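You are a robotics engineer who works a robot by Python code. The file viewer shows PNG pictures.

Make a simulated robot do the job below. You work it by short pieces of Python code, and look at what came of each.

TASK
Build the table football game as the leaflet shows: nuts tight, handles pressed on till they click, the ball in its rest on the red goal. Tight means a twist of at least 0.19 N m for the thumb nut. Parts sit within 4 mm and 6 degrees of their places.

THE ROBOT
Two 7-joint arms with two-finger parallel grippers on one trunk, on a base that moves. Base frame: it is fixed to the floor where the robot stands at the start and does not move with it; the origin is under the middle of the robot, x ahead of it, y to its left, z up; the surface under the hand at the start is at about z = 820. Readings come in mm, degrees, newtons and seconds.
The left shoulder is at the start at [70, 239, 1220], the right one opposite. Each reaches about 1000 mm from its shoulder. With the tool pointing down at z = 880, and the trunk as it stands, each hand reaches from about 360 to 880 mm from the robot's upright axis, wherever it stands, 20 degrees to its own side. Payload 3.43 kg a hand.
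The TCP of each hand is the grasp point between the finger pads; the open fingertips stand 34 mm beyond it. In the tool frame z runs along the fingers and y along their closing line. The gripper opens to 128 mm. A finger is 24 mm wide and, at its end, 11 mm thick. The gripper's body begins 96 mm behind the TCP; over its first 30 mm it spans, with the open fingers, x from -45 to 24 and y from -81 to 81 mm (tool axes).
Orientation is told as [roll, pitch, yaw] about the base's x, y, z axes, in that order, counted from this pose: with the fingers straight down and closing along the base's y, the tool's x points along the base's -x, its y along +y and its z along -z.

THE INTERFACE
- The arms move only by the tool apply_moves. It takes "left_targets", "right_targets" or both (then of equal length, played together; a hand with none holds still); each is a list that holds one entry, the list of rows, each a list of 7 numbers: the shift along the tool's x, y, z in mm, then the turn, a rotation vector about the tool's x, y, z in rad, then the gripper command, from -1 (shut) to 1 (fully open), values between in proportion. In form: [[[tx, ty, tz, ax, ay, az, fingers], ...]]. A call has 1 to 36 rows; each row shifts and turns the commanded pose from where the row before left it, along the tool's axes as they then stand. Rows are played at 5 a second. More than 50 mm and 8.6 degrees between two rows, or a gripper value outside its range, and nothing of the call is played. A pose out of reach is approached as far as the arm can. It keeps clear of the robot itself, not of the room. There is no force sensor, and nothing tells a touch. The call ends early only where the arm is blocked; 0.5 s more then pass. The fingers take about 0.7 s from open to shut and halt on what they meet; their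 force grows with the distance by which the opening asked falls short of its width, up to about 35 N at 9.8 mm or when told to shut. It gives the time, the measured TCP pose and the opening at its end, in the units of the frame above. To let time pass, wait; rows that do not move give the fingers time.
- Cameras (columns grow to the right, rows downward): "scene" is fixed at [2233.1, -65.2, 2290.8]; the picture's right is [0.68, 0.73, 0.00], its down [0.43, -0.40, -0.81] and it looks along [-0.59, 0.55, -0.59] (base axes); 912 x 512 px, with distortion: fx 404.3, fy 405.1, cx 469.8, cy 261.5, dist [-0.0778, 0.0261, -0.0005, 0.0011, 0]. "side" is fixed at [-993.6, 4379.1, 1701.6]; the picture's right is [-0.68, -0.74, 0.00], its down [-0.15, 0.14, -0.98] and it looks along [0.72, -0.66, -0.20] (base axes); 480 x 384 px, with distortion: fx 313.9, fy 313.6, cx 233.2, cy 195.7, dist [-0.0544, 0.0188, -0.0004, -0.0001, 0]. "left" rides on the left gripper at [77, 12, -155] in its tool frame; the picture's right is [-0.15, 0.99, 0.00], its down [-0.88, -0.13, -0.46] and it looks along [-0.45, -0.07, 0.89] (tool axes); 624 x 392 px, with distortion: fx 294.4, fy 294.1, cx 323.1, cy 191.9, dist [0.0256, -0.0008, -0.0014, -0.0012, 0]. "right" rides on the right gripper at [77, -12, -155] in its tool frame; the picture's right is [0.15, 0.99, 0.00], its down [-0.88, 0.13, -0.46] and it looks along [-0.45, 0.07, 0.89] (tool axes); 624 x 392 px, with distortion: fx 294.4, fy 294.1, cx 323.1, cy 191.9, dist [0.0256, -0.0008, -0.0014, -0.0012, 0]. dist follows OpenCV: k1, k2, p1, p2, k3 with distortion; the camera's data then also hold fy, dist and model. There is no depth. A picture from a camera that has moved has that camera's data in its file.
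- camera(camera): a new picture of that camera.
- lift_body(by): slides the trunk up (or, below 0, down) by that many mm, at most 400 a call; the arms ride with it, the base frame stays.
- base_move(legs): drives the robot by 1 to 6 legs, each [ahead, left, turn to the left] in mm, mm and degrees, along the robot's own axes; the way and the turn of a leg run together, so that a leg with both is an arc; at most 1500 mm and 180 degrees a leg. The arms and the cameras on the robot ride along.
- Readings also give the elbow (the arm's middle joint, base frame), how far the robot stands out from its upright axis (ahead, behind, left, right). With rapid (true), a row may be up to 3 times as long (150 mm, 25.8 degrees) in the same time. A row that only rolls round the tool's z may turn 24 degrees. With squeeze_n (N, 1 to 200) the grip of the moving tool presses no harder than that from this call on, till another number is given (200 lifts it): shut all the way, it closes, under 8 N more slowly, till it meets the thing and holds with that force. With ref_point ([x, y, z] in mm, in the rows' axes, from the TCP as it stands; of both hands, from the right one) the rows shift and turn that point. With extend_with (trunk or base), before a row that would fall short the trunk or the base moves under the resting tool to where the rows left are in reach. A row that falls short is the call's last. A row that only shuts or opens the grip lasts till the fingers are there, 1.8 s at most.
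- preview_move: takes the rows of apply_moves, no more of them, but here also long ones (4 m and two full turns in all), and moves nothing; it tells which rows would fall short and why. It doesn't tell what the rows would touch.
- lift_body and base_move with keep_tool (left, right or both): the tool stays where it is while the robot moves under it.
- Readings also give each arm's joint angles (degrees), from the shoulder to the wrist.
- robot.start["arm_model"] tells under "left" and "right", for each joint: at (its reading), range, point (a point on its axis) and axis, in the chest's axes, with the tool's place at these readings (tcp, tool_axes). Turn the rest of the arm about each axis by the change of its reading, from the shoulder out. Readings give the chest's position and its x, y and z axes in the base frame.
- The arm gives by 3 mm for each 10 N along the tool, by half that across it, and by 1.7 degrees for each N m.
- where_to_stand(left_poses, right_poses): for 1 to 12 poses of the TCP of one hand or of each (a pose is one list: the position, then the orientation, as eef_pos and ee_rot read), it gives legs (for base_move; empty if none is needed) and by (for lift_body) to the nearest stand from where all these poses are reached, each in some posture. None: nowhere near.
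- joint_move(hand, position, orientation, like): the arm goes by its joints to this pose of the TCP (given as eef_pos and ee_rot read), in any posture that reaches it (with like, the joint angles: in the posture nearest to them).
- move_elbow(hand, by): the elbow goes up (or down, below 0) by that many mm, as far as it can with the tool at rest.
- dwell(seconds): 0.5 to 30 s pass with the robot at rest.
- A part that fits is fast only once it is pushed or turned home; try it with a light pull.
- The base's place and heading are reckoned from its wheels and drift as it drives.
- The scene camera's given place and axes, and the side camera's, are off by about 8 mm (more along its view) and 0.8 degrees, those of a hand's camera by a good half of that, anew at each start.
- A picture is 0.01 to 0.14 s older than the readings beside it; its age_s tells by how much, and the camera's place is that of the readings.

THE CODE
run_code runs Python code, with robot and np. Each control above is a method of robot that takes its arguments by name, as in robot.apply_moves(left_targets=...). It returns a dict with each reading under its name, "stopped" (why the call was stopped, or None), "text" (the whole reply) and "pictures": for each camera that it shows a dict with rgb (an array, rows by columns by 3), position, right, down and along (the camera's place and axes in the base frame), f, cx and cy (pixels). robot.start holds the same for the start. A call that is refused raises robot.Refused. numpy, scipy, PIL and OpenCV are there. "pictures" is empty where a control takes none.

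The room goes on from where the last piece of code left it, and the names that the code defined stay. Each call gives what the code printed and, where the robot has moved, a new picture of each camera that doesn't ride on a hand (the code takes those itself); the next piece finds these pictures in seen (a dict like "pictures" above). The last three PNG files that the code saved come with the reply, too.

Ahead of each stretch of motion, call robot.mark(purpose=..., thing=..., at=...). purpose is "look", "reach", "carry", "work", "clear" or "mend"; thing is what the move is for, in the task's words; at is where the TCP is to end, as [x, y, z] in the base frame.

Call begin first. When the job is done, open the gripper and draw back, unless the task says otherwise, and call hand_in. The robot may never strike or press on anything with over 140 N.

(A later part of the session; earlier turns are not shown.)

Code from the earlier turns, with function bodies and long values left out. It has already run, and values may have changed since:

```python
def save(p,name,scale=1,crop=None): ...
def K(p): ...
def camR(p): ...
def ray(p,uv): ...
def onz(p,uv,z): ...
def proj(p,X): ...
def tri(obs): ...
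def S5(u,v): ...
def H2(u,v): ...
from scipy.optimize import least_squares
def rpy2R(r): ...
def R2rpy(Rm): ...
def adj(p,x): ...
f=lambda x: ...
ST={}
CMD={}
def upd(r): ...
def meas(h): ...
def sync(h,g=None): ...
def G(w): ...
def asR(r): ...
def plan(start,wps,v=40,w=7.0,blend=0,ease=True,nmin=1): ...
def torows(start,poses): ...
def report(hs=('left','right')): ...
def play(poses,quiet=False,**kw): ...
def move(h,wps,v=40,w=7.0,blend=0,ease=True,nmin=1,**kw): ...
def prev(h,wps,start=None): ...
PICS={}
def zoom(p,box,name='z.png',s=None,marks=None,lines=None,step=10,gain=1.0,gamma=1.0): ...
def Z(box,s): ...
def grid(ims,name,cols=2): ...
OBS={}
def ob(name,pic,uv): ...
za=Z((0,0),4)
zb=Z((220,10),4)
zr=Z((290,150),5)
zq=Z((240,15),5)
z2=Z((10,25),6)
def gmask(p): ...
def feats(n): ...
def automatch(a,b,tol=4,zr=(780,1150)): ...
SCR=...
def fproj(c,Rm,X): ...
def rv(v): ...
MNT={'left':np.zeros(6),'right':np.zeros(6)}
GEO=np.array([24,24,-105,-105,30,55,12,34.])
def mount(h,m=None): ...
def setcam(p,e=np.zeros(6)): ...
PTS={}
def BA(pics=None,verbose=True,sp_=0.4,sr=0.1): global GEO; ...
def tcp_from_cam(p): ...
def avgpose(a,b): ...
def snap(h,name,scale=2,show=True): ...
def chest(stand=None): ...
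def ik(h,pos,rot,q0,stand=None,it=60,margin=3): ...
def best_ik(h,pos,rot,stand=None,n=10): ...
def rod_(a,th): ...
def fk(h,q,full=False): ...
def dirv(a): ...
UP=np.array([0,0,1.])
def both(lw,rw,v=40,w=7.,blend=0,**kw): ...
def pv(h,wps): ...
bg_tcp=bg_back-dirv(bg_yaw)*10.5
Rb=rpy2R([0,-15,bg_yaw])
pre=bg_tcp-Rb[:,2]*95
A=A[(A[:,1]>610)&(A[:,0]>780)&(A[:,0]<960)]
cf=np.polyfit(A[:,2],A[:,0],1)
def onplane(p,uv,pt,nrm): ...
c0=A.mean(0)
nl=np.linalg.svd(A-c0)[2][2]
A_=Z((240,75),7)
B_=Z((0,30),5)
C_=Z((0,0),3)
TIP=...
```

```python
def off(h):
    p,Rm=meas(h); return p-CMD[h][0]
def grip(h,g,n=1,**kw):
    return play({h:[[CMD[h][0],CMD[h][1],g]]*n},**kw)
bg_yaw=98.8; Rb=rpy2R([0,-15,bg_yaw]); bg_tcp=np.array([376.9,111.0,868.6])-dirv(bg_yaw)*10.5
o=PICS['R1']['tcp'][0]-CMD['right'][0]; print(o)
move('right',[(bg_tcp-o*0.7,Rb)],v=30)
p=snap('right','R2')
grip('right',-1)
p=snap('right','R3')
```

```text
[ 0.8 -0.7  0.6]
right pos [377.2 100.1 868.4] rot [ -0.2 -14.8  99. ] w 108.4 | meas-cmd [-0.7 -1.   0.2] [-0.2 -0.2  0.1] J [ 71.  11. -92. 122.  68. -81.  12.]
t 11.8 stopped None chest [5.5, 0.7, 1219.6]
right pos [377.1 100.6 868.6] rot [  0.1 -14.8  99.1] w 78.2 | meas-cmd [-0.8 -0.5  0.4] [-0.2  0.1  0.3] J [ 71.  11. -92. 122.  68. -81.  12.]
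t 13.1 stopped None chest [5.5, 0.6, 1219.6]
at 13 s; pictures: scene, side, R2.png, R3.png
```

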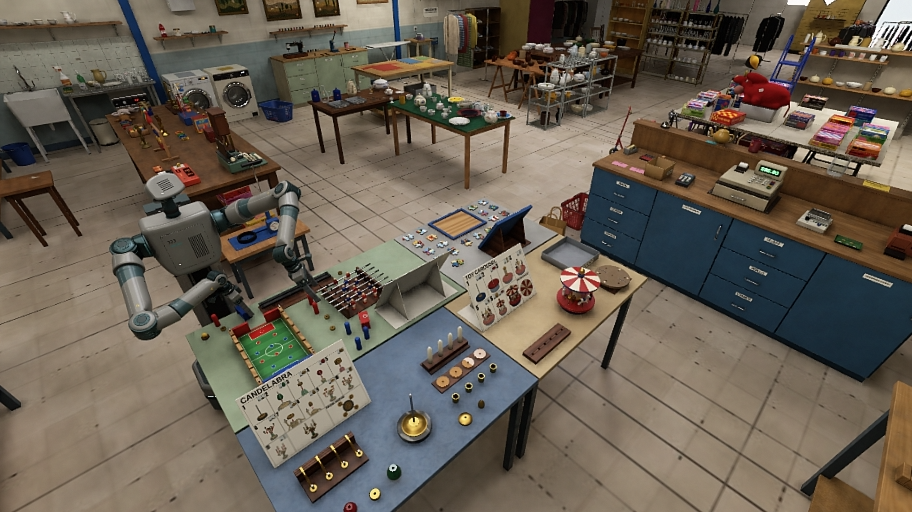

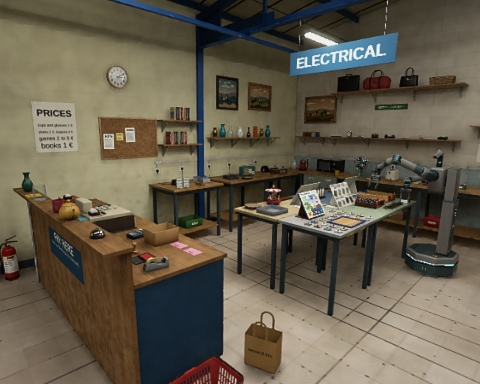

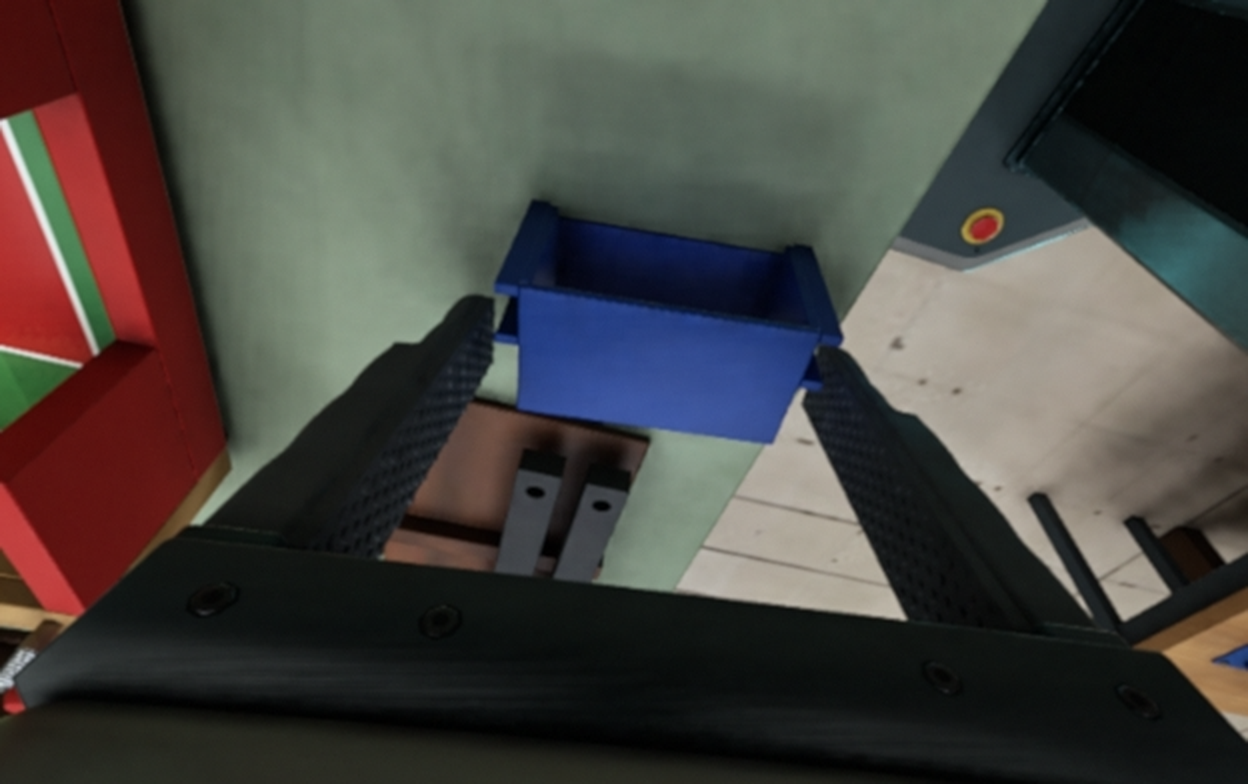

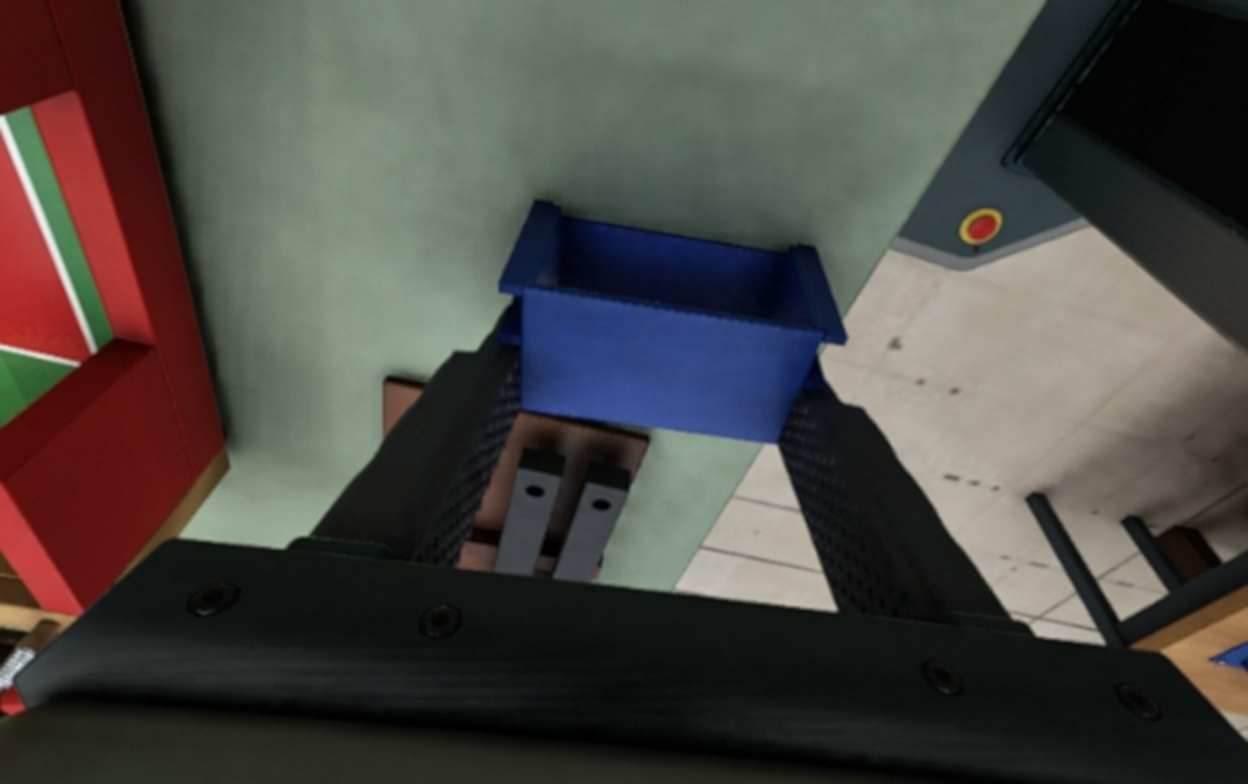

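```python
robot.mark(purpose='carry',thing='blue goal',at=[953,109,900])
p0=CMD['right'][0].copy()
move('right',[(p0+UP*110,Rb),([500,40,1030],[0,-15,60]),([735,-50,1020],[0,-15,0])],blend=60)
p=snap('right','R4')
def drive(legs,**kw):
    old={h:meas(h) for h in CMD}
    r=upd(robot.base_move(legs=legs,**kw)); 
    for h in CMD: sync(h)
    print(r['stopped'],ST['robot x, y, heading']); report()
drive([[150,160,0]])
p=snap('right','R5'); p=snap('left','L4')
```

```text
right pos [ 734.8  -51.3 1021. ] rot [  0.  -15.3   0.3] w 78.2 | meas-cmd [-0.2 -1.3  1. ] [ 0.  -0.3  0.3] J [ 86.  17. -79.  81.  71. -92.  62.]
t 17.5 stopped None chest [5.8, 1.3, 1221.9]
None [149.6, 159.7, -0.1]
left pos [ 835.7  535.2 1042.9] rot [   0.2   20.  -110.8] w 110.1 | meas-cmd [0. 0. 0.] [0. 0. 0.] J [-57. 146.  41.  90.  99. -71. -66.]
right pos [ 880.1  110.2 1020.4] rot [  0.  -15.1   0.3] w 78.2 | meas-cmd [0. 0. 0.] [0. 0. 0.] J [ 86.  17. -79.  81.  71. -92.  62.]
t 19.9 stopped None chest [151.7, 161.4, 1221.6]
at 20 s; pictures: scene, side, R4.png, R5.png, L4.png
```

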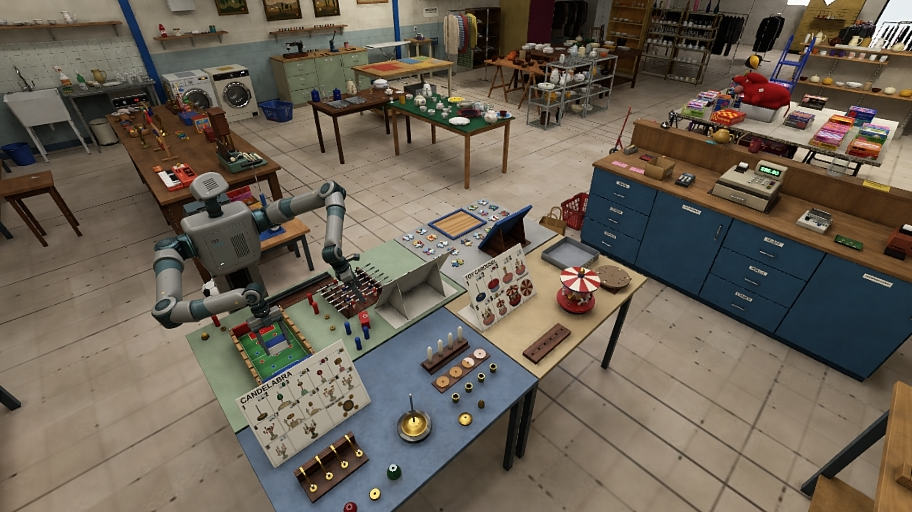

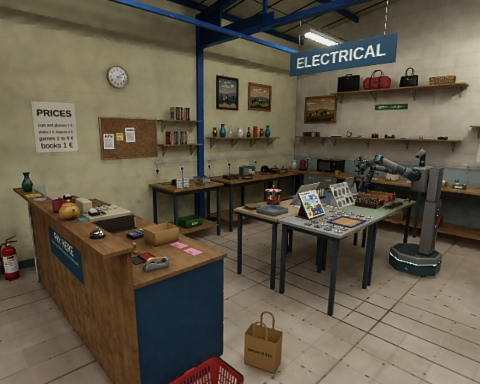

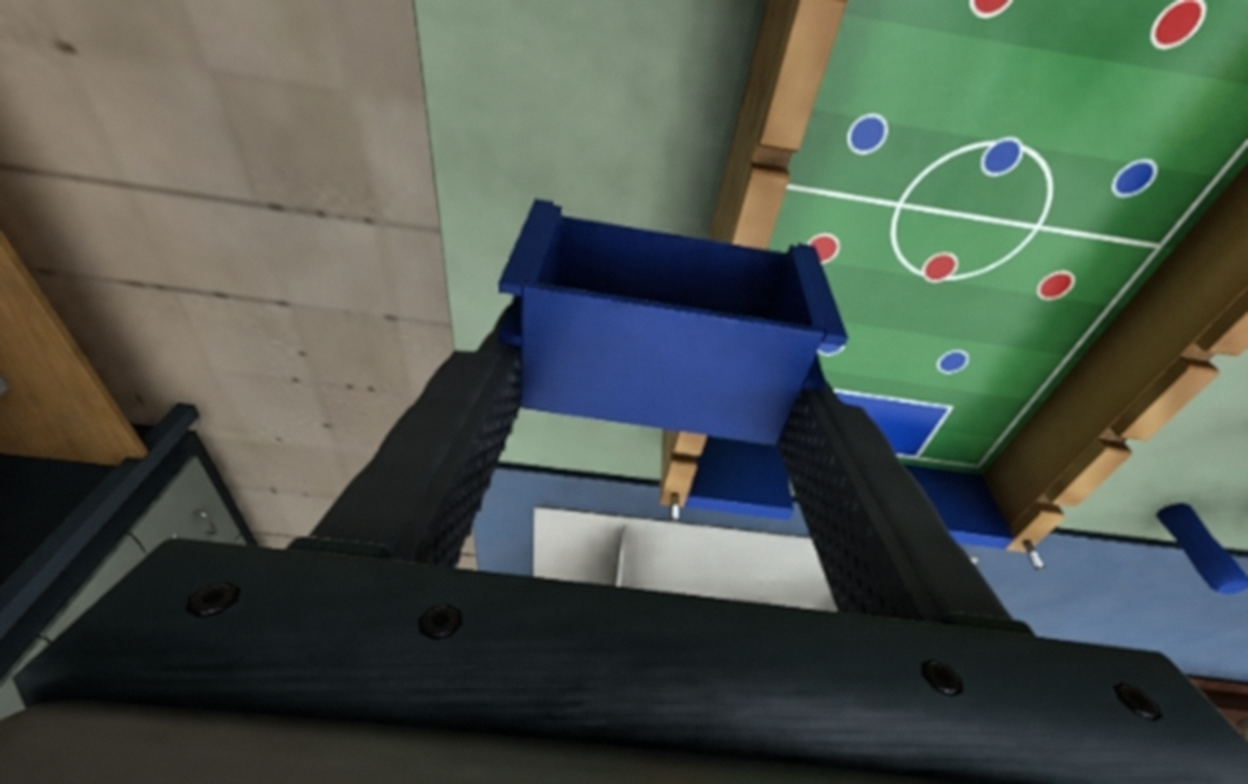

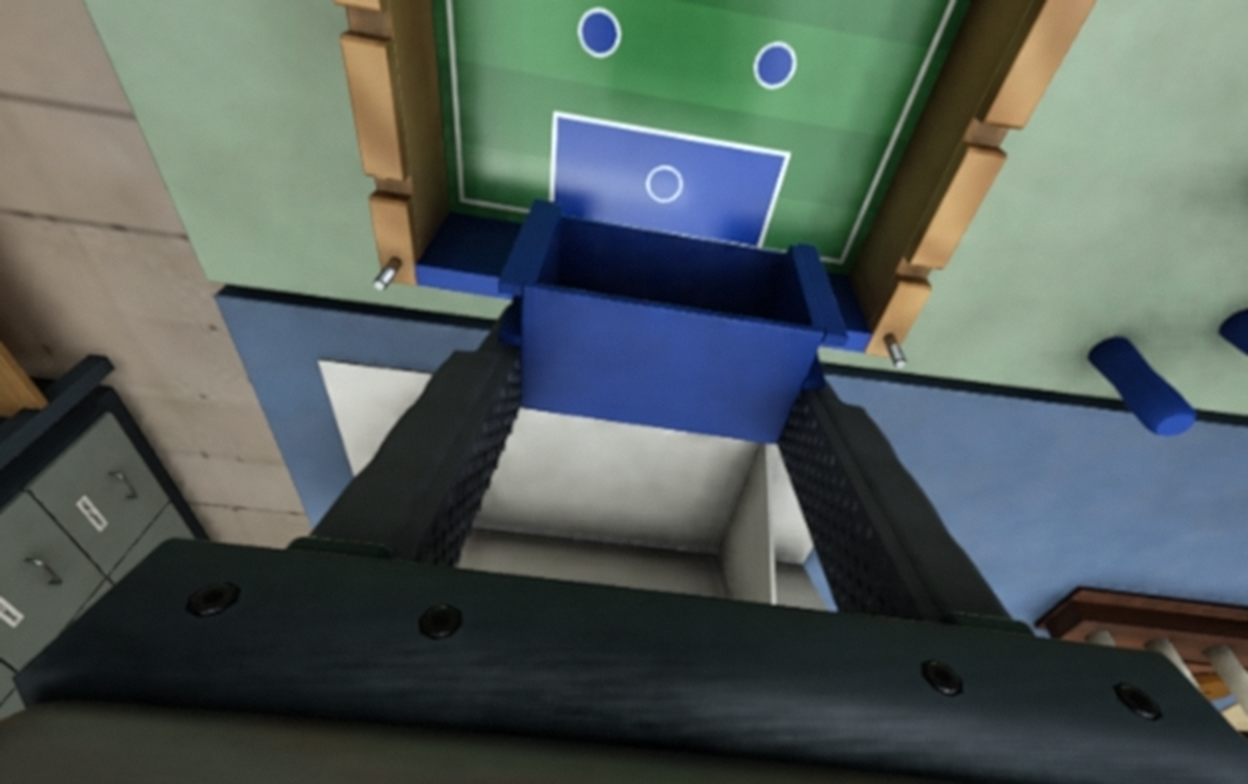

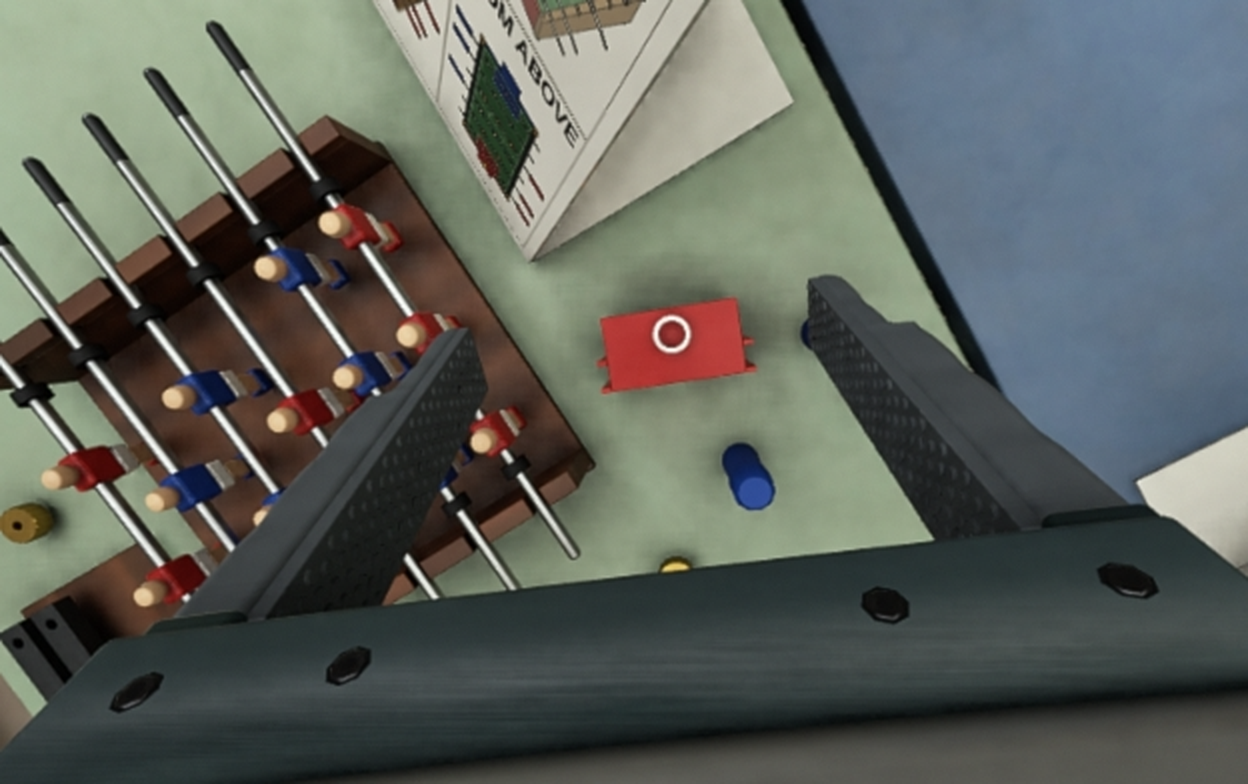

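```python
zoom('R5',(160,0,330,185),'a.png',s=6,gamma=0.55); zoom('R5',(320,10,520,230),'b.png',s=5,gamma=0.55); zoom('R4',(320,40,624,300),'c.png',s=4,gamma=0.6,step=20)
```

```text
a.png box (160, 0, 330, 185) scale 6
b.png box (320, 10, 520, 230) scale 5
c.png box (320, 40, 624, 300) scale 4
at 20 s; pictures: a.png, b.png, c.png
```

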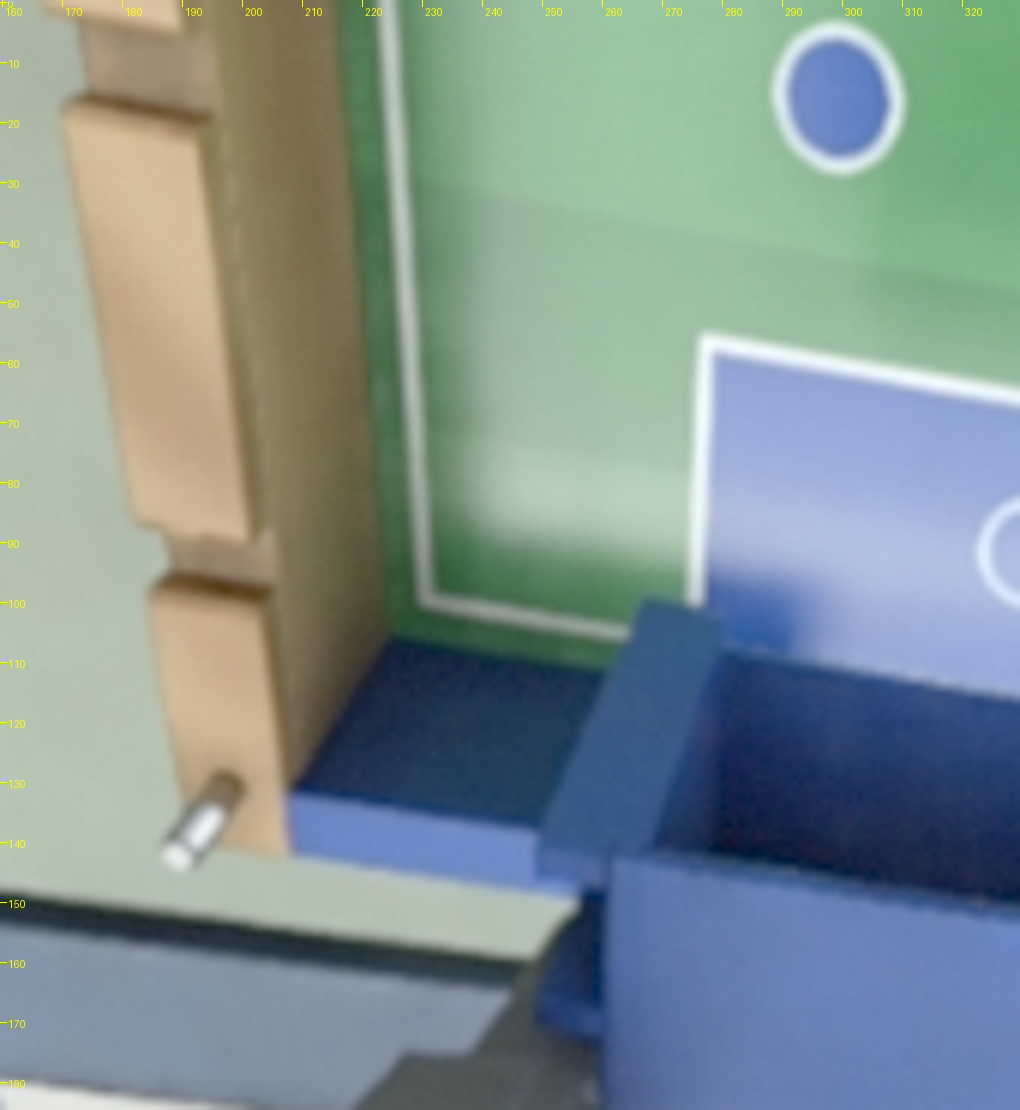

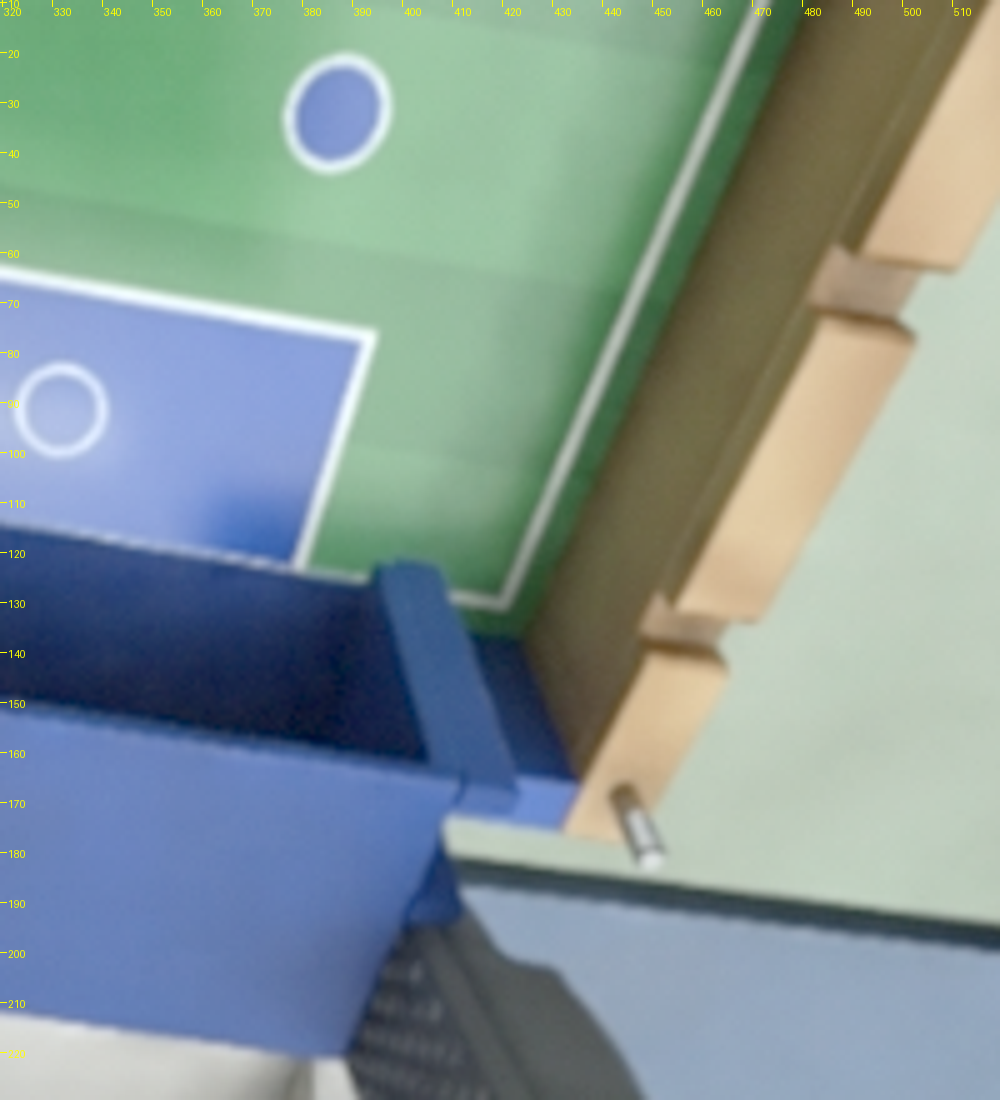

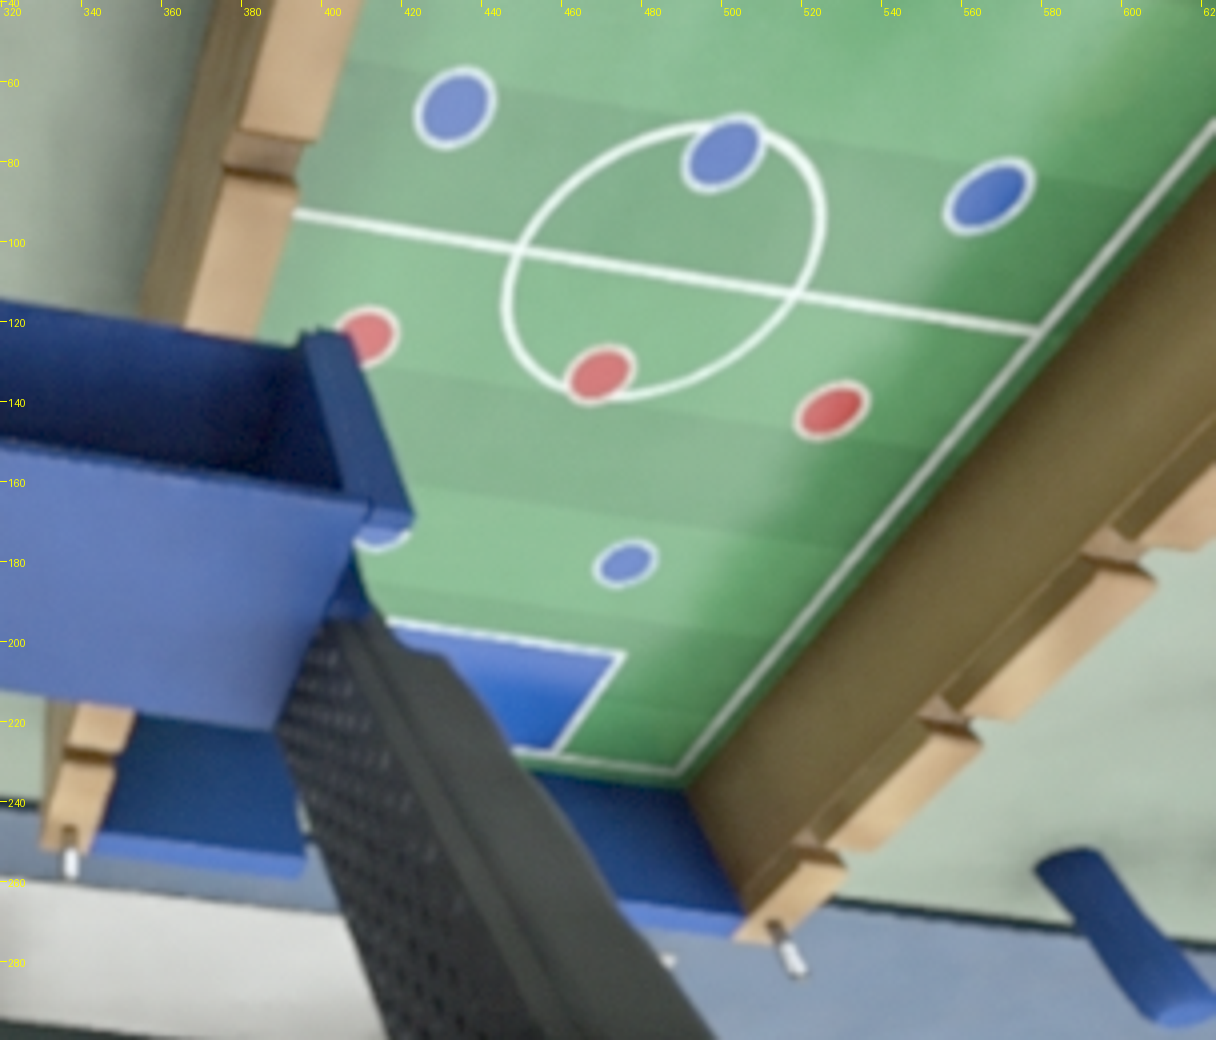

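```python
zoom('R2',(235,90,435,235),'a.png',s=7,gamma=0.55); zoom('R3',(235,90,435,235),'b.png',s=7,gamma=0.55); zoom('L4',(220,120,420,290),'c.png',s=6,gamma=0.7)
```

```text
a.png box (235, 90, 435, 235) scale 7
b.png box (235, 90, 435, 235) scale 7
c.png box (220, 120, 420, 290) scale 6
at 20 s; pictures: a.png, b.png, c.png
```

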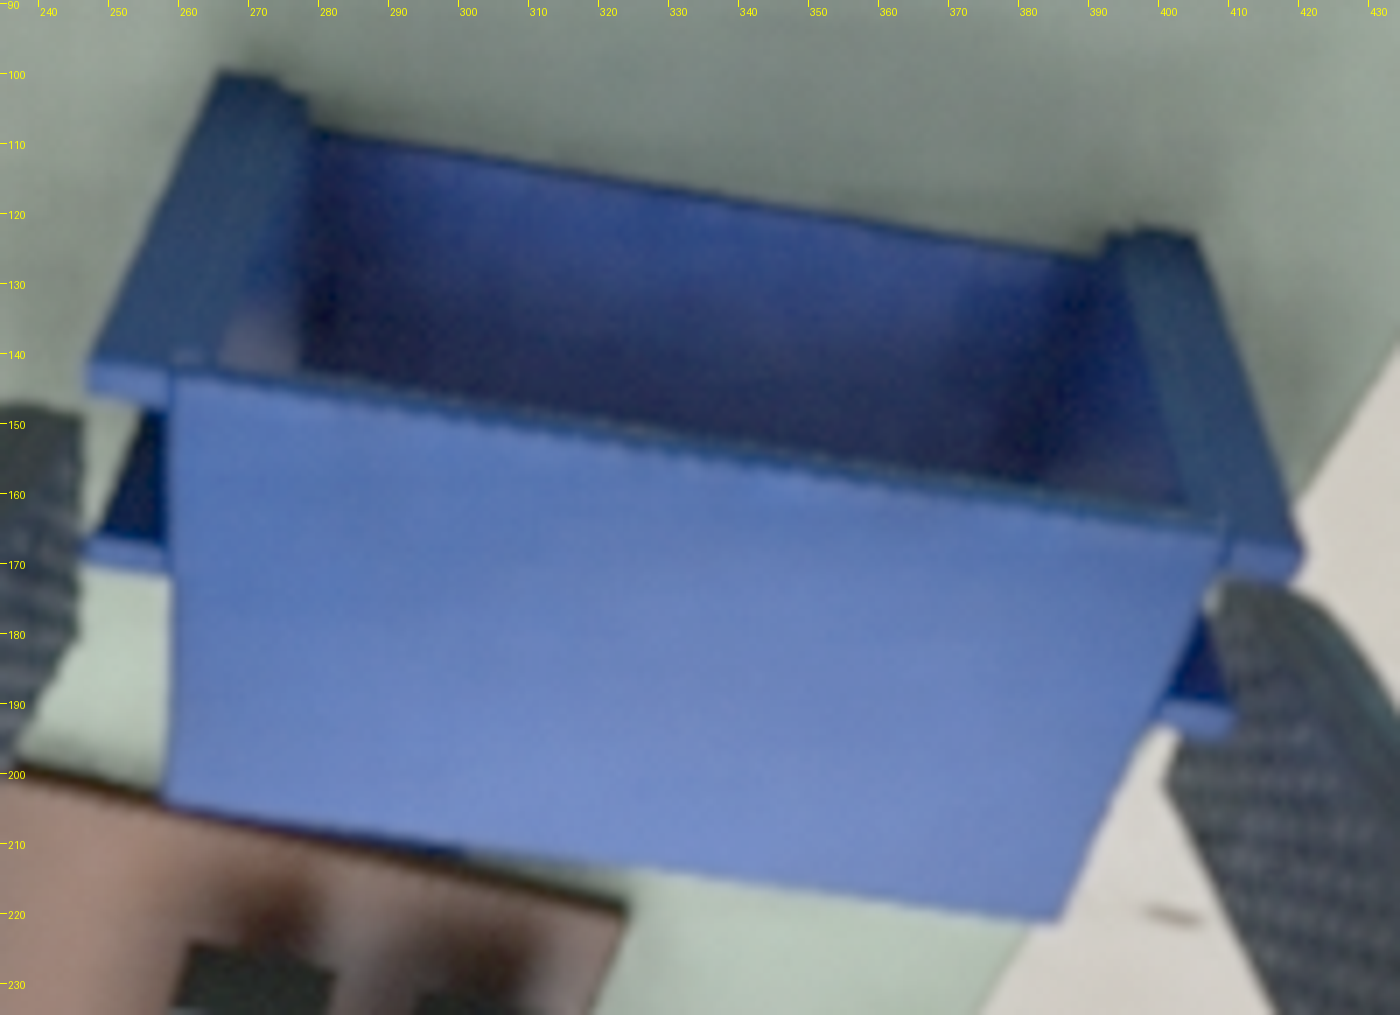

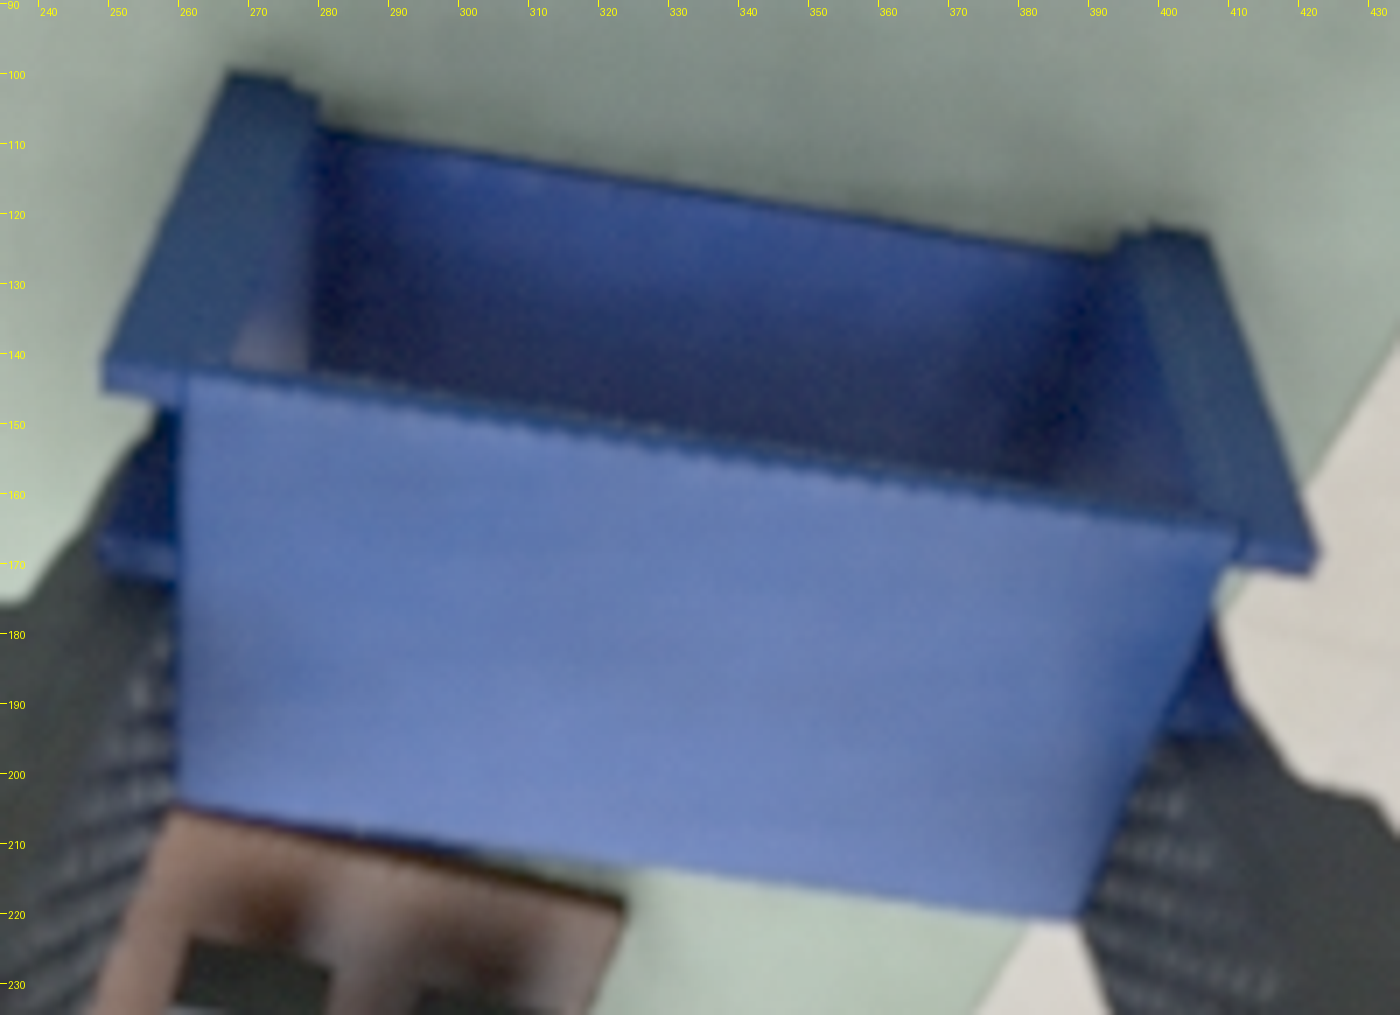

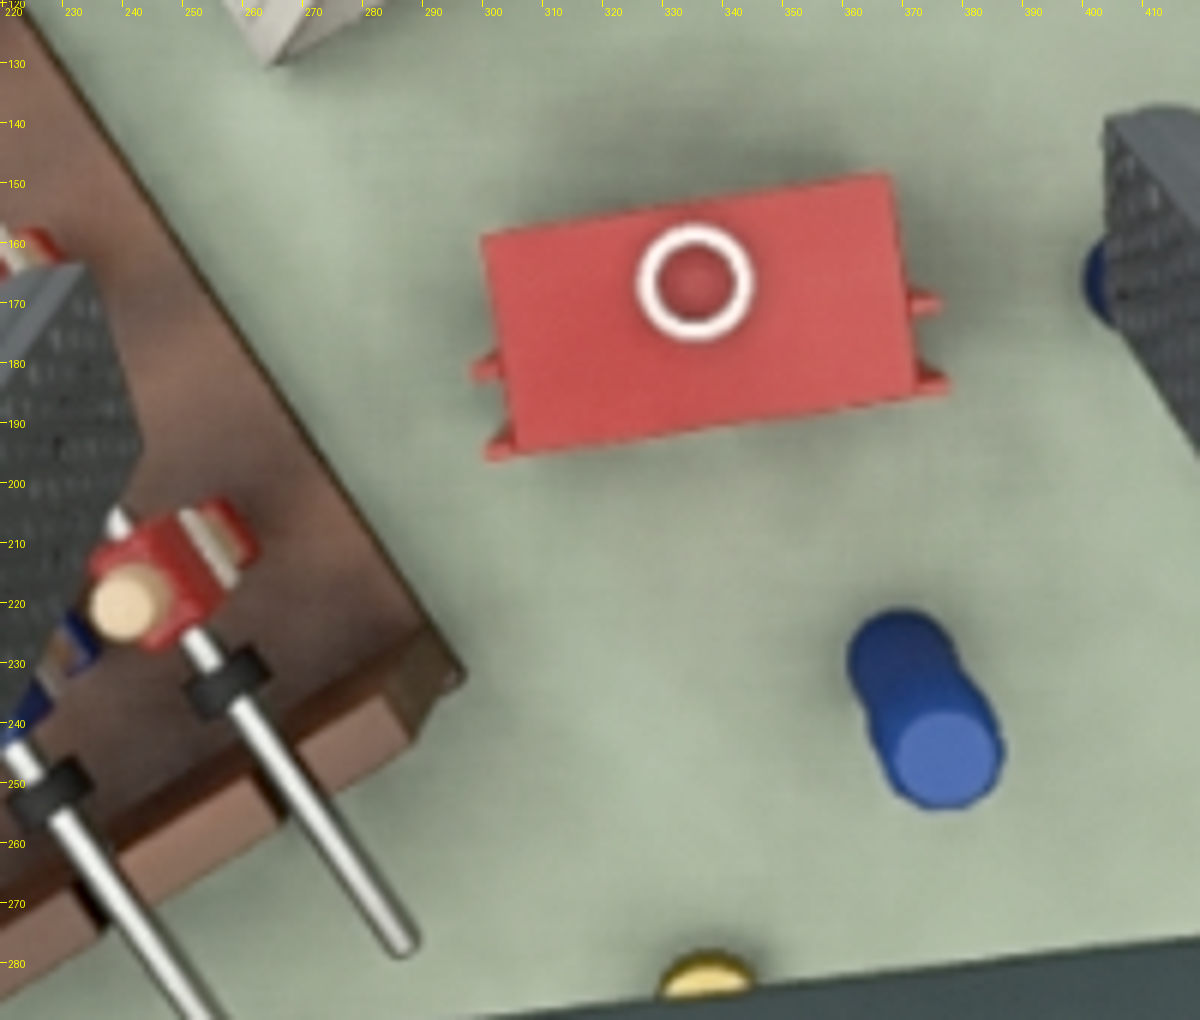

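```python
for n,p in PICS.items():
    if 'hand' in p: p['stand']=1 if n in('R5','L4') else 0
CUR=1; OFF={0:np.zeros(3)}
def ptcp(p,e=np.zeros(6),OFF_=None):
    t,Rt=p['tcp']; o=(OFF if OFF_ is None else OFF_).get(p['stand'])
    if o is not None:
        Q=rod_(UP,np.radians(o[2])); c=np.array([700,200,0.]); t=Q@(t-c)+c+[o[0],o[1],0]; Rt=Q@Rt
    a=np.linalg.norm(e[3:]); 
    return t+e[:3],(rod_(e[3:]/a,np.radians(a))@Rt if a>0 else Rt)
def setcam(p,e=np.zeros(6)):
    p.setdefault('stand',CUR); c,Rm=mount(p['hand']); t,Rt=ptcp(p,e); p['T']=(t,Rt)
    p['position']=t+Rt@c; p['right'],p['down'],p['along']=(Rt@Rm).T
def BA(pics=None,verbose=True,sp_=0.4,sr=0.1,only=None):
    global GEO
    names=[n for n,o in OBS.items() if len([k for k in o if pics is None or k in pics])>=2]
    pn=sorted({k for n in names for k in OBS[n] if pics is None or k in pics})
    X0=np.array([tri([(PICS[k],uv) for k,uv in OBS[n].items() if k in pn])[0] for n in names])
    per={k:([i for i,n in enumerate(names) if k in OBS[n]]) for k in pn}
    uvs={k:np.array([OBS[names[i]][k] for i in per[k]]) for k in pn}
    sk=sorted(OFF); o1=20+3*len(sk);o2=o1+6*len(pn)
    def res(x):
        m={'left':x[:6],'right':x[6:12]};g=x[12:20];X=x[o2:].reshape(-1,3);r=[]
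        M={h:mount(h,m[h]) for h in m}; O={s:x[20+3*i:23+3*i] for i,s in enumerate(sk)}
        for h in m:
            r.append(m[h][:3]/3.5);r.append(m[h][3:]/0.45)
            P=np.array([[g[1],-g[5],g[3]],[g[0],-g[4],g[2]],[g[0],g[4],g[2]],[g[1],g[5],g[3]]])
            r.append(((fproj(*M[h],P)-np.array(SCR[h]))/0.4).ravel())
        for h,w,sy,sx,uv in TIP: r.append((fproj(*M[h],np.array([sx*g[6],sy*w/2,g[7]]))-uv)/0.6)
        r.append([(g[0]-g[1])/.2,(g[2]-g[3])/.2,(g[0]-24)/2,(g[6]-12)/1,(g[7]-34)/1.])
        for s_ in sk: r.append(O[s_]/[10,10,1])
        for j,k in enumerate(pn):
            e=x[o1+6*j:o1+6*j+6];p=PICS[k];t,Rt=ptcp(p,e,O);c,Rm=M[p['hand']]
            r.append(e[:3]/sp_);r.append(e[3:]/sr)
            d=(fproj(t+Rt@c,Rt@Rm,X[per[k]])-uvs[k])/0.35
            nn=np.linalg.norm(d,axis=1,keepdims=True); r.append((d*np.sqrt(np.log1p(nn**2/4)*4)/np.maximum(nn,1e-9)).ravel())
        return np.concatenate(r)
    x0=np.r_[MNT['left'],MNT['right'],GEO,np.concatenate([OFF[s] for s in sk]),np.zeros(6*len(pn)),X0.ravel()]
    s=least_squares(res,x0,x_scale='jac',max_nfev=40,ftol=1e-5)
    x=s.x;MNT['left']=x[:6];MNT['right']=x[6:12];GEO=x[12:20]
    for i,k in enumerate(sk): OFF[k]=x[20+3*i:23+3*i]
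    sd=np.sqrt(np.diag(np.linalg.inv(s.jac.T@s.jac)))
    for p in PICS.values():
        if 'hand' in p: setcam(p)
    for j,k in enumerate(pn): setcam(PICS[k],x[o1+6*j:o1+6*j+6])
    for n,X in zip(names,x[o2:].reshape(-1,3)): PTS[n]=X
    with np.printoptions(precision=2):
        print('L',x[:6],'sd',sd[:6]);print('R',x[6:12],'sd',sd[6:12]);print('geo',GEO,'cost',round(s.cost,1),'OFF',OFF)
        for j,k in enumerate(pn):
            if only is None or k in only: print(k,len(per[k]),x[o1+6*j:o1+6*j+6])
    if verbose:
        for n in names:
            if not n.startswith('auto') and (only is None or any(k in only for k in OBS[n])): print(n,PTS[n],np.round([np.linalg.norm(proj(PICS[k],PTS[n])-uv) for k,uv in OBS[n].items() if k in pn],1))
au=[n for n in OBS if n.startswith('auto')]
for n in au:
    if au.index(n)%8: del OBS[n]
for n in('gap_l_top','gap_l_bot','corner_nl_top','rg_bf','rg_bb','stud_fl_base'): del OBS[n]
A_=Z((160,0),6);B_=Z((320,10),5);C_=Z((320,40),4);D_=Z((235,90),7);E_=Z((220,120),6)
for n,a,b in [('b3l',(989,196),(602,565)),('r3m',(600,374),(391,666)),('r3l',(831,411),(558,687))]: ob(n,'R4',C_(*a)); ob(n,'R0',zr(*b))
ob('b3r','R4',C_(455,107)); ob('b3m','R4',C_(724,153)); ob('d2l','R4',H2(1178,22))
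for n,a,b in [('b2l',(625,564),(338,113)),('bbox_l',(621,657),(369,338)),('line_fl',(678,773),(504,603)),('stud_fl_top',(798,971),(651,859)),('wall_fl_topin',(749,916),(580,785)),('wall_fl_topout',(732,939),(563,832)),('wall_fl_bot',(684,790),(522,641))]: ob(n,'R4',C_(*a)); ob(n,'R5',B_(*b))
for n,a,b in [('stud_fr_top',(71,872),(179,856)),('wall_fr_topout',(93,851),(291,854))]: ob(n,'R4',C_(*a)); ob(n,'R5',A_(*b))
for n,a in [('bg_f_xp',(86,362)),('bg_f_xm',(1307,548)),('bg_b_xp',(165,802)),('bg_b_xm',(1060,924)),('bg_f4_xp',(83,564)),('bg_f4_xm',(1229,734))]: ob(n,'R2',D_(*a))
ob('s1a','R2',H2(601,505)); ob('s2a','R2',H2(535,492)); ob('gap_r_bot','R2',H2(78,94))
ob('bg_bot_xp','R2',D_(218,69)); ob('bg_bot_xp','R1',Z((240,75),7)(320,66)); ob('bg_bot_xp','R0',zq(760,445)); ob('bg_bot_xm','R2',D_(1196,234)); ob('bg_bot_xm','R1',Z((240,75),7)(995,176)); ob('bg_bot_xm','R0',zq(793,119))
for n,a in [('cR3a',(227,683)),('cB3a',(50,795)),('hR3a',(125,607)),('eR3a',(404,948)),('bh1',(947,758)),('rg_tf',(486,461))]: ob(n,'L4',E_(*a))
for n,a in [('nut2',(17,526)),('s1b',(17,642)),('s2b',(51,623)),('hR3c',(334,225)),('hR3b',(412,333)),('hB3c',(270,268)),('hB3b',(347,377)),('hR1',(284,420)),('hB2b',(178,397)),('hB1',(161,499)),('hR2b',(56,478)),('hR2a',(149,594)),('cR3b',(325,189)),('cB3b',(263,233)),('cR1b',(203,275)),('cB2b',(146,315)),('eR3b',(212,24))]: ob(n,'L4',H2(*a))
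for n,a,b in [('rg_b_xm',(481,237),(414,345)),('rg_b_xp',(889,172),(561,607)),('rg_ring',(696,283),(396,499))]: ob(n,'L4',E_(*a)); ob(n,'L2',z2(*b))
BA(only=['R2','R4','R5','L4'])
```

```text
L [-2.26  1.32  5.85 -0.2   0.43  0.24] sd [0.29 0.21 0.65 0.07 0.06 0.04]
R [ 1.48 -3.15  1.9   0.66 -0.06 -0.22] sd [0.3  0.26 0.64 0.08 0.07 0.05]
geo [  22.72   22.76 -105.13 -105.16   29.39   53.45   11.33   31.65] cost 93.4 OFF {0: array([-1.51,  0.23, -0.08])}
L4 26 [-0.07  0.07  0.02 -0.03 -0.02 -0.  ]
R2 11 [ 0.57 -0.31 -0.06 -0.    0.01 -0.08]
R4 15 [-0.19 -0.04  0.26  0.02 -0.01  0.09]
R5 9 [ 0.08 -0.07 -0.31  0.01 -0.02 -0.03]
d2l [638.9 149.9 848.2] [0.2 0.3 0.2 0.1]
b3r [700.7  41.8 848.1] [0.1 0.1 0. ]
b3m [701.1 109.9 848.1] [0.1 0.2 0. ]
s1a [373.4 182.8 847.5] [0.1 0.2 0.2 0.1]
s2a [400.7 183.3 847.8] [0.  0.2 0.1 0.1]
hB2b [597.5 634.2 899.9] [0.1 0.3 0.3]
hR1 [639.9 596.3 898.6] [0.2 0.1 0.2]
hB3b [684.  599.4 900.4] [0.2 0.2 0.1]
hB3c [679.7 667.4 900.1] [0.3 0.2 0.4]
hR3a [729.5 534.2 900.9] [0.3 0.1 2.  0.2]
hR3b [726.8 602.1 899.9] [0.1 0.6 0.5]
hR3c [721.7 669.7 900.5] [0.4 0.3 0.7]
cB2b [594.1 685.3 882.6] [0.2 0.1 0.1]
cR1b [635.4 688.  883.4] [0.4 0.2 0.1]
cB3a [690.  508.3 882.9] [0.2 1.5 0.3 0.2]
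cB3b [677.5 690.2 883.7] [0.2 0.3 0.5]
cR3a [731.6 511.  883.1] [0.1 1.1 0.1 0.3]
cR3b [720.1 693.5 883.4] [0.2 0.5 0.4]
eR3b [714.1 791.1 882.5] [0.3 0.4 0.2]
rg_tf [794.6 524.2 869.5] [0.2 0.2 0.3]
gap_r_bot [530.3  71.1 847.6] [0.7 0.4 0.2 0.2]
bg_f_xp [426.2  75.5 869.8] [0.4 0.2 0.2]
bg_f_xm [336.7  61.9 869.8] [0.2 0.1 0.1]
bg_b_xp [413.9 117.  869.8] [0.3 0.2 0.1]
bg_b_xm [336.2 105.3 869.6] [0.1 0.2 0. ]
bg_f4_xp [423.9  94.7 868.7] [0.3 0.2 0.2]
bg_f4_xm [334.   79.7 870.9] [0.5 0.3 0.4]
nut2 [399.1 631.  835.2] [0.4 0.2 0.5]
s1b [366.4 562.1 848. ] [0.  0.2 0.2]
s2b [393.4 562.6 847.4] [0.1 0.2 0.2]
hR2a [518.  548.7 899.9] [0.1 0.6 0.5]
hR2b [513.1 628.5 900.6] [0.2 0.3 0.2]
hB1 [555.3 591.3 899.1] [0.1 0.1 0.1]
eR3a [735.6 448.2 882.3] [0.2 0.3 0.6]
bh1 [845.8 435.3 887.7] [0.2 0.4 0.3]
b3l [700.8 177.2 849.4] [0.  0.1]
r3m [762.2 109.  849.9] [0. 0.]
r3l [762.8 176.8 849.7] [0.  0.1]
b2l [825.3 149.9 848.3] [0.3 0.2]
bbox_l [862.5 167.3 849.5] [0.3 0.2]
line_fl [913.3 214.5 850.4] [0. 0.]
stud_fl_top [924.5 232.5 922.9] [0.1 0.1]
wall_fl_topin [921.5 221.7 905.5] [0.2 0.2]
wall_fl_topout [932.7 222.1 906.9] [0.3 0.2]
wall_fl_bot [922.3 222.2 849.7] [0.1 0.1]
stud_fr_top [923.5 -11.6 923.2] [1.2 0.2]
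wall_fr_topout [932.2  -1.9 906. ] [0.3 0.2]
bg_bot_xp [426.3  77.4 816.2] [0.1 0.1 0.7]
bg_bot_xm [336.9  62.  821.5] [0.1 0.2 0.2]
rg_b_xm [814.8 562.5 867.7] [0.2 0.1]
rg_b_xp [888.8 535.5 870.1] [0. 0.]
rg_ring [846.9 534.8 873.8] [0.1 0.1]
at 20 s; pictures: none, as the robot has not moved
```

```python
def gpts(d):
    s,zp,zw,zs,li,lo,sx,sy,wi,gw=d
    return {'c_red':(-2.5*s,0,zp),'d2l':(-1.5*s,40,zp),'d2r':(-1.5*s,-40,zp),'b3r':(-.5*s,-68,zp),'b3m':(-.5*s,0,zp),'b3l':(-.5*s,68,zp),'r3m':(.5*s,0,zp),'r3l':(.5*s,68,zp),'r3r':(.5*s,-68,zp),'b2l':(1.5*s,40,zp),'b2r':(1.5*s,-40,zp),'c_blue':(2.5*s,0,zp),
    'stud_nl_top':(-sx,sy,zs),'stud_nr_top':(-sx,-sy,zs),'stud_fl_top':(sx,sy,zs),'stud_fr_top':(sx,-sy,zs),'wall_nl_top':(-lo,wi,zw),'wall_nr_top':(-lo,-wi,zw),'wall_fl_topin':(li,wi,zw),'wall_fl_topout':(lo,wi,zw),'wall_fr_topin':(li,-wi,zw),'wall_fr_topout':(lo,-wi,zw),
    'wall_fl_bot':(li,wi,zp),'wall_fr_bot':(li,-wi,zp),'gap_r_bot':(-lo,-gw,zp),'gap_l_bot':(-lo,gw,zp),'gap_r_top':(-lo,-gw,zw),'gap_l_top':(-lo,gw,zw),'gap_l_topin':(-li,gw,zw),'gap_l_botin':(-li,gw,zp),'gap_r_topin':(-li,-gw,zw)}
ob('b2r','R5',A_(838,97)); ob('c_blue','R5',B_(61,410)); ob('wall_fr_topin','R5',A_(287,792)); ob('wall_fr_bot','R5',A_(391,634)); ob('r3r','R0',zr(222,645)); ob('stud_nr_top','R0',zr(179,217)); ob('wall_nr_top','R0',zr(212,152))
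Bq=Z((0,30),5); ob('gap_l_top','R1',Bq(621,712)); ob('gap_l_bot','R1',Bq(782,537)); ob('gap_l_topin','R1',Bq(540,697)); ob('gap_l_botin','R1',Bq(720,520))
GD=np.array([62,848.5,905,924,189,201,190,121,112,40.]); GP=np.array([731.7,110,0.])
def gw_(P,gp=None):
    gp=GP if gp is None else gp
    return np.array(P,float)@rod_(UP,np.radians(gp[2])).T+[gp[0],gp[1],0]
def fitgame():
    global GD,GP
    def f(x):
        M=gpts(x[3:]); return np.concatenate([proj(PICS[k],gw_(M[n],x[:3]))-uv for n in M if n in OBS for k,uv in OBS[n].items()])
    s=least_squares(f,np.r_[GP,GD],loss='soft_l1',f_scale=.5); GP=s.x[:3];GD=s.x[3:]
    print('GP',GP.round(2).tolist(),'GD',GD.round(2).tolist(),'rms',np.sqrt(np.mean(s.fun**2)).round(2))
fitgame()
P=PICS['R2']; yb=np.degrees(np.arctan2(*(PTS['bg_f_xp']-PTS['bg_f_xm'])[[1,0]])); print(yb); c=(PTS['bg_f_xp']+PTS['bg_f_xm'])/2
Q=rod_(UP,np.radians(yb))
for n,uv in dict(f1=(86,362),f2=(86,390),f3=(86,536),f4=(83,564),f1b=(1307,548),f2b=(1291,584),f3b=(1240,706),f4b=(1229,734),s1=(170,372),s2=(1230,535),b1=(165,802),b2=(1060,924)).items(): print(n,Q.T@(onz(P,D_(*uv),869.8)-c))
for n,uv in dict(bot1=(218,69),bot2=(1196,234),in1=(308,97),in2=(1106,230),fl1=(311,124),fl2=(1100,258),mid1=(276,77),mid2=(1138,223)).items(): print(n,Q.T@(onplane(P,D_(*uv),c,Q[:,1])-c),Q.T@(onz(P,D_(*uv),818)-c))
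```

```text
GP [732.23, 110.39, -0.13] GD [62.04, 847.91, 904.39, 924.86, 190.31, 201.93, 190.03, 121.01, 112.85, 40.1] rms 0.41
8.61472223143747
f1 [45.1 -0.   0. ]
f2 [45.2  2.4  0. ]
f3 [45.5 15.6  0. ]
f4 [45.8 18.4  0. ]
f1b [-45.2   0.    0. ]
f2b [-45.3   3.5   0. ]
f3b [-45.8  15.8   0. ]
f4b [-45.9  18.8   0. ]
s1 [39.2 -0.3  0. ]
s2 [-39.3  -0.1   0. ]
b1 [39.3 42.9  0. ]
b2 [-39.1  42.8   0. ]
bot1 [ 45.1  -0.  -49.6] [ 45.5   1.  -51.8]
bot2 [-45.   -0.  -48.4] [-46.1   1.6 -51.8]
in1 [ 36.6  -0.  -47.1] [ 37.3   2.3 -51.8]
in2 [-36.2  -0.  -46.3] [-37.8   2.6 -51.8]
fl1 [ 35.6  -0.  -42.1] [ 36.9   4.8 -51.8]
fl2 [-34.9   0.  -40.7] [-38.1   5.5 -51.8]
mid1 [ 40.   0. -50.] [ 40.2   0.9 -51.8]
mid2 [-39.6  -0.  -48.7] [-40.5   1.5 -51.8]
at 20 s; pictures: none, as the robot has not moved
```

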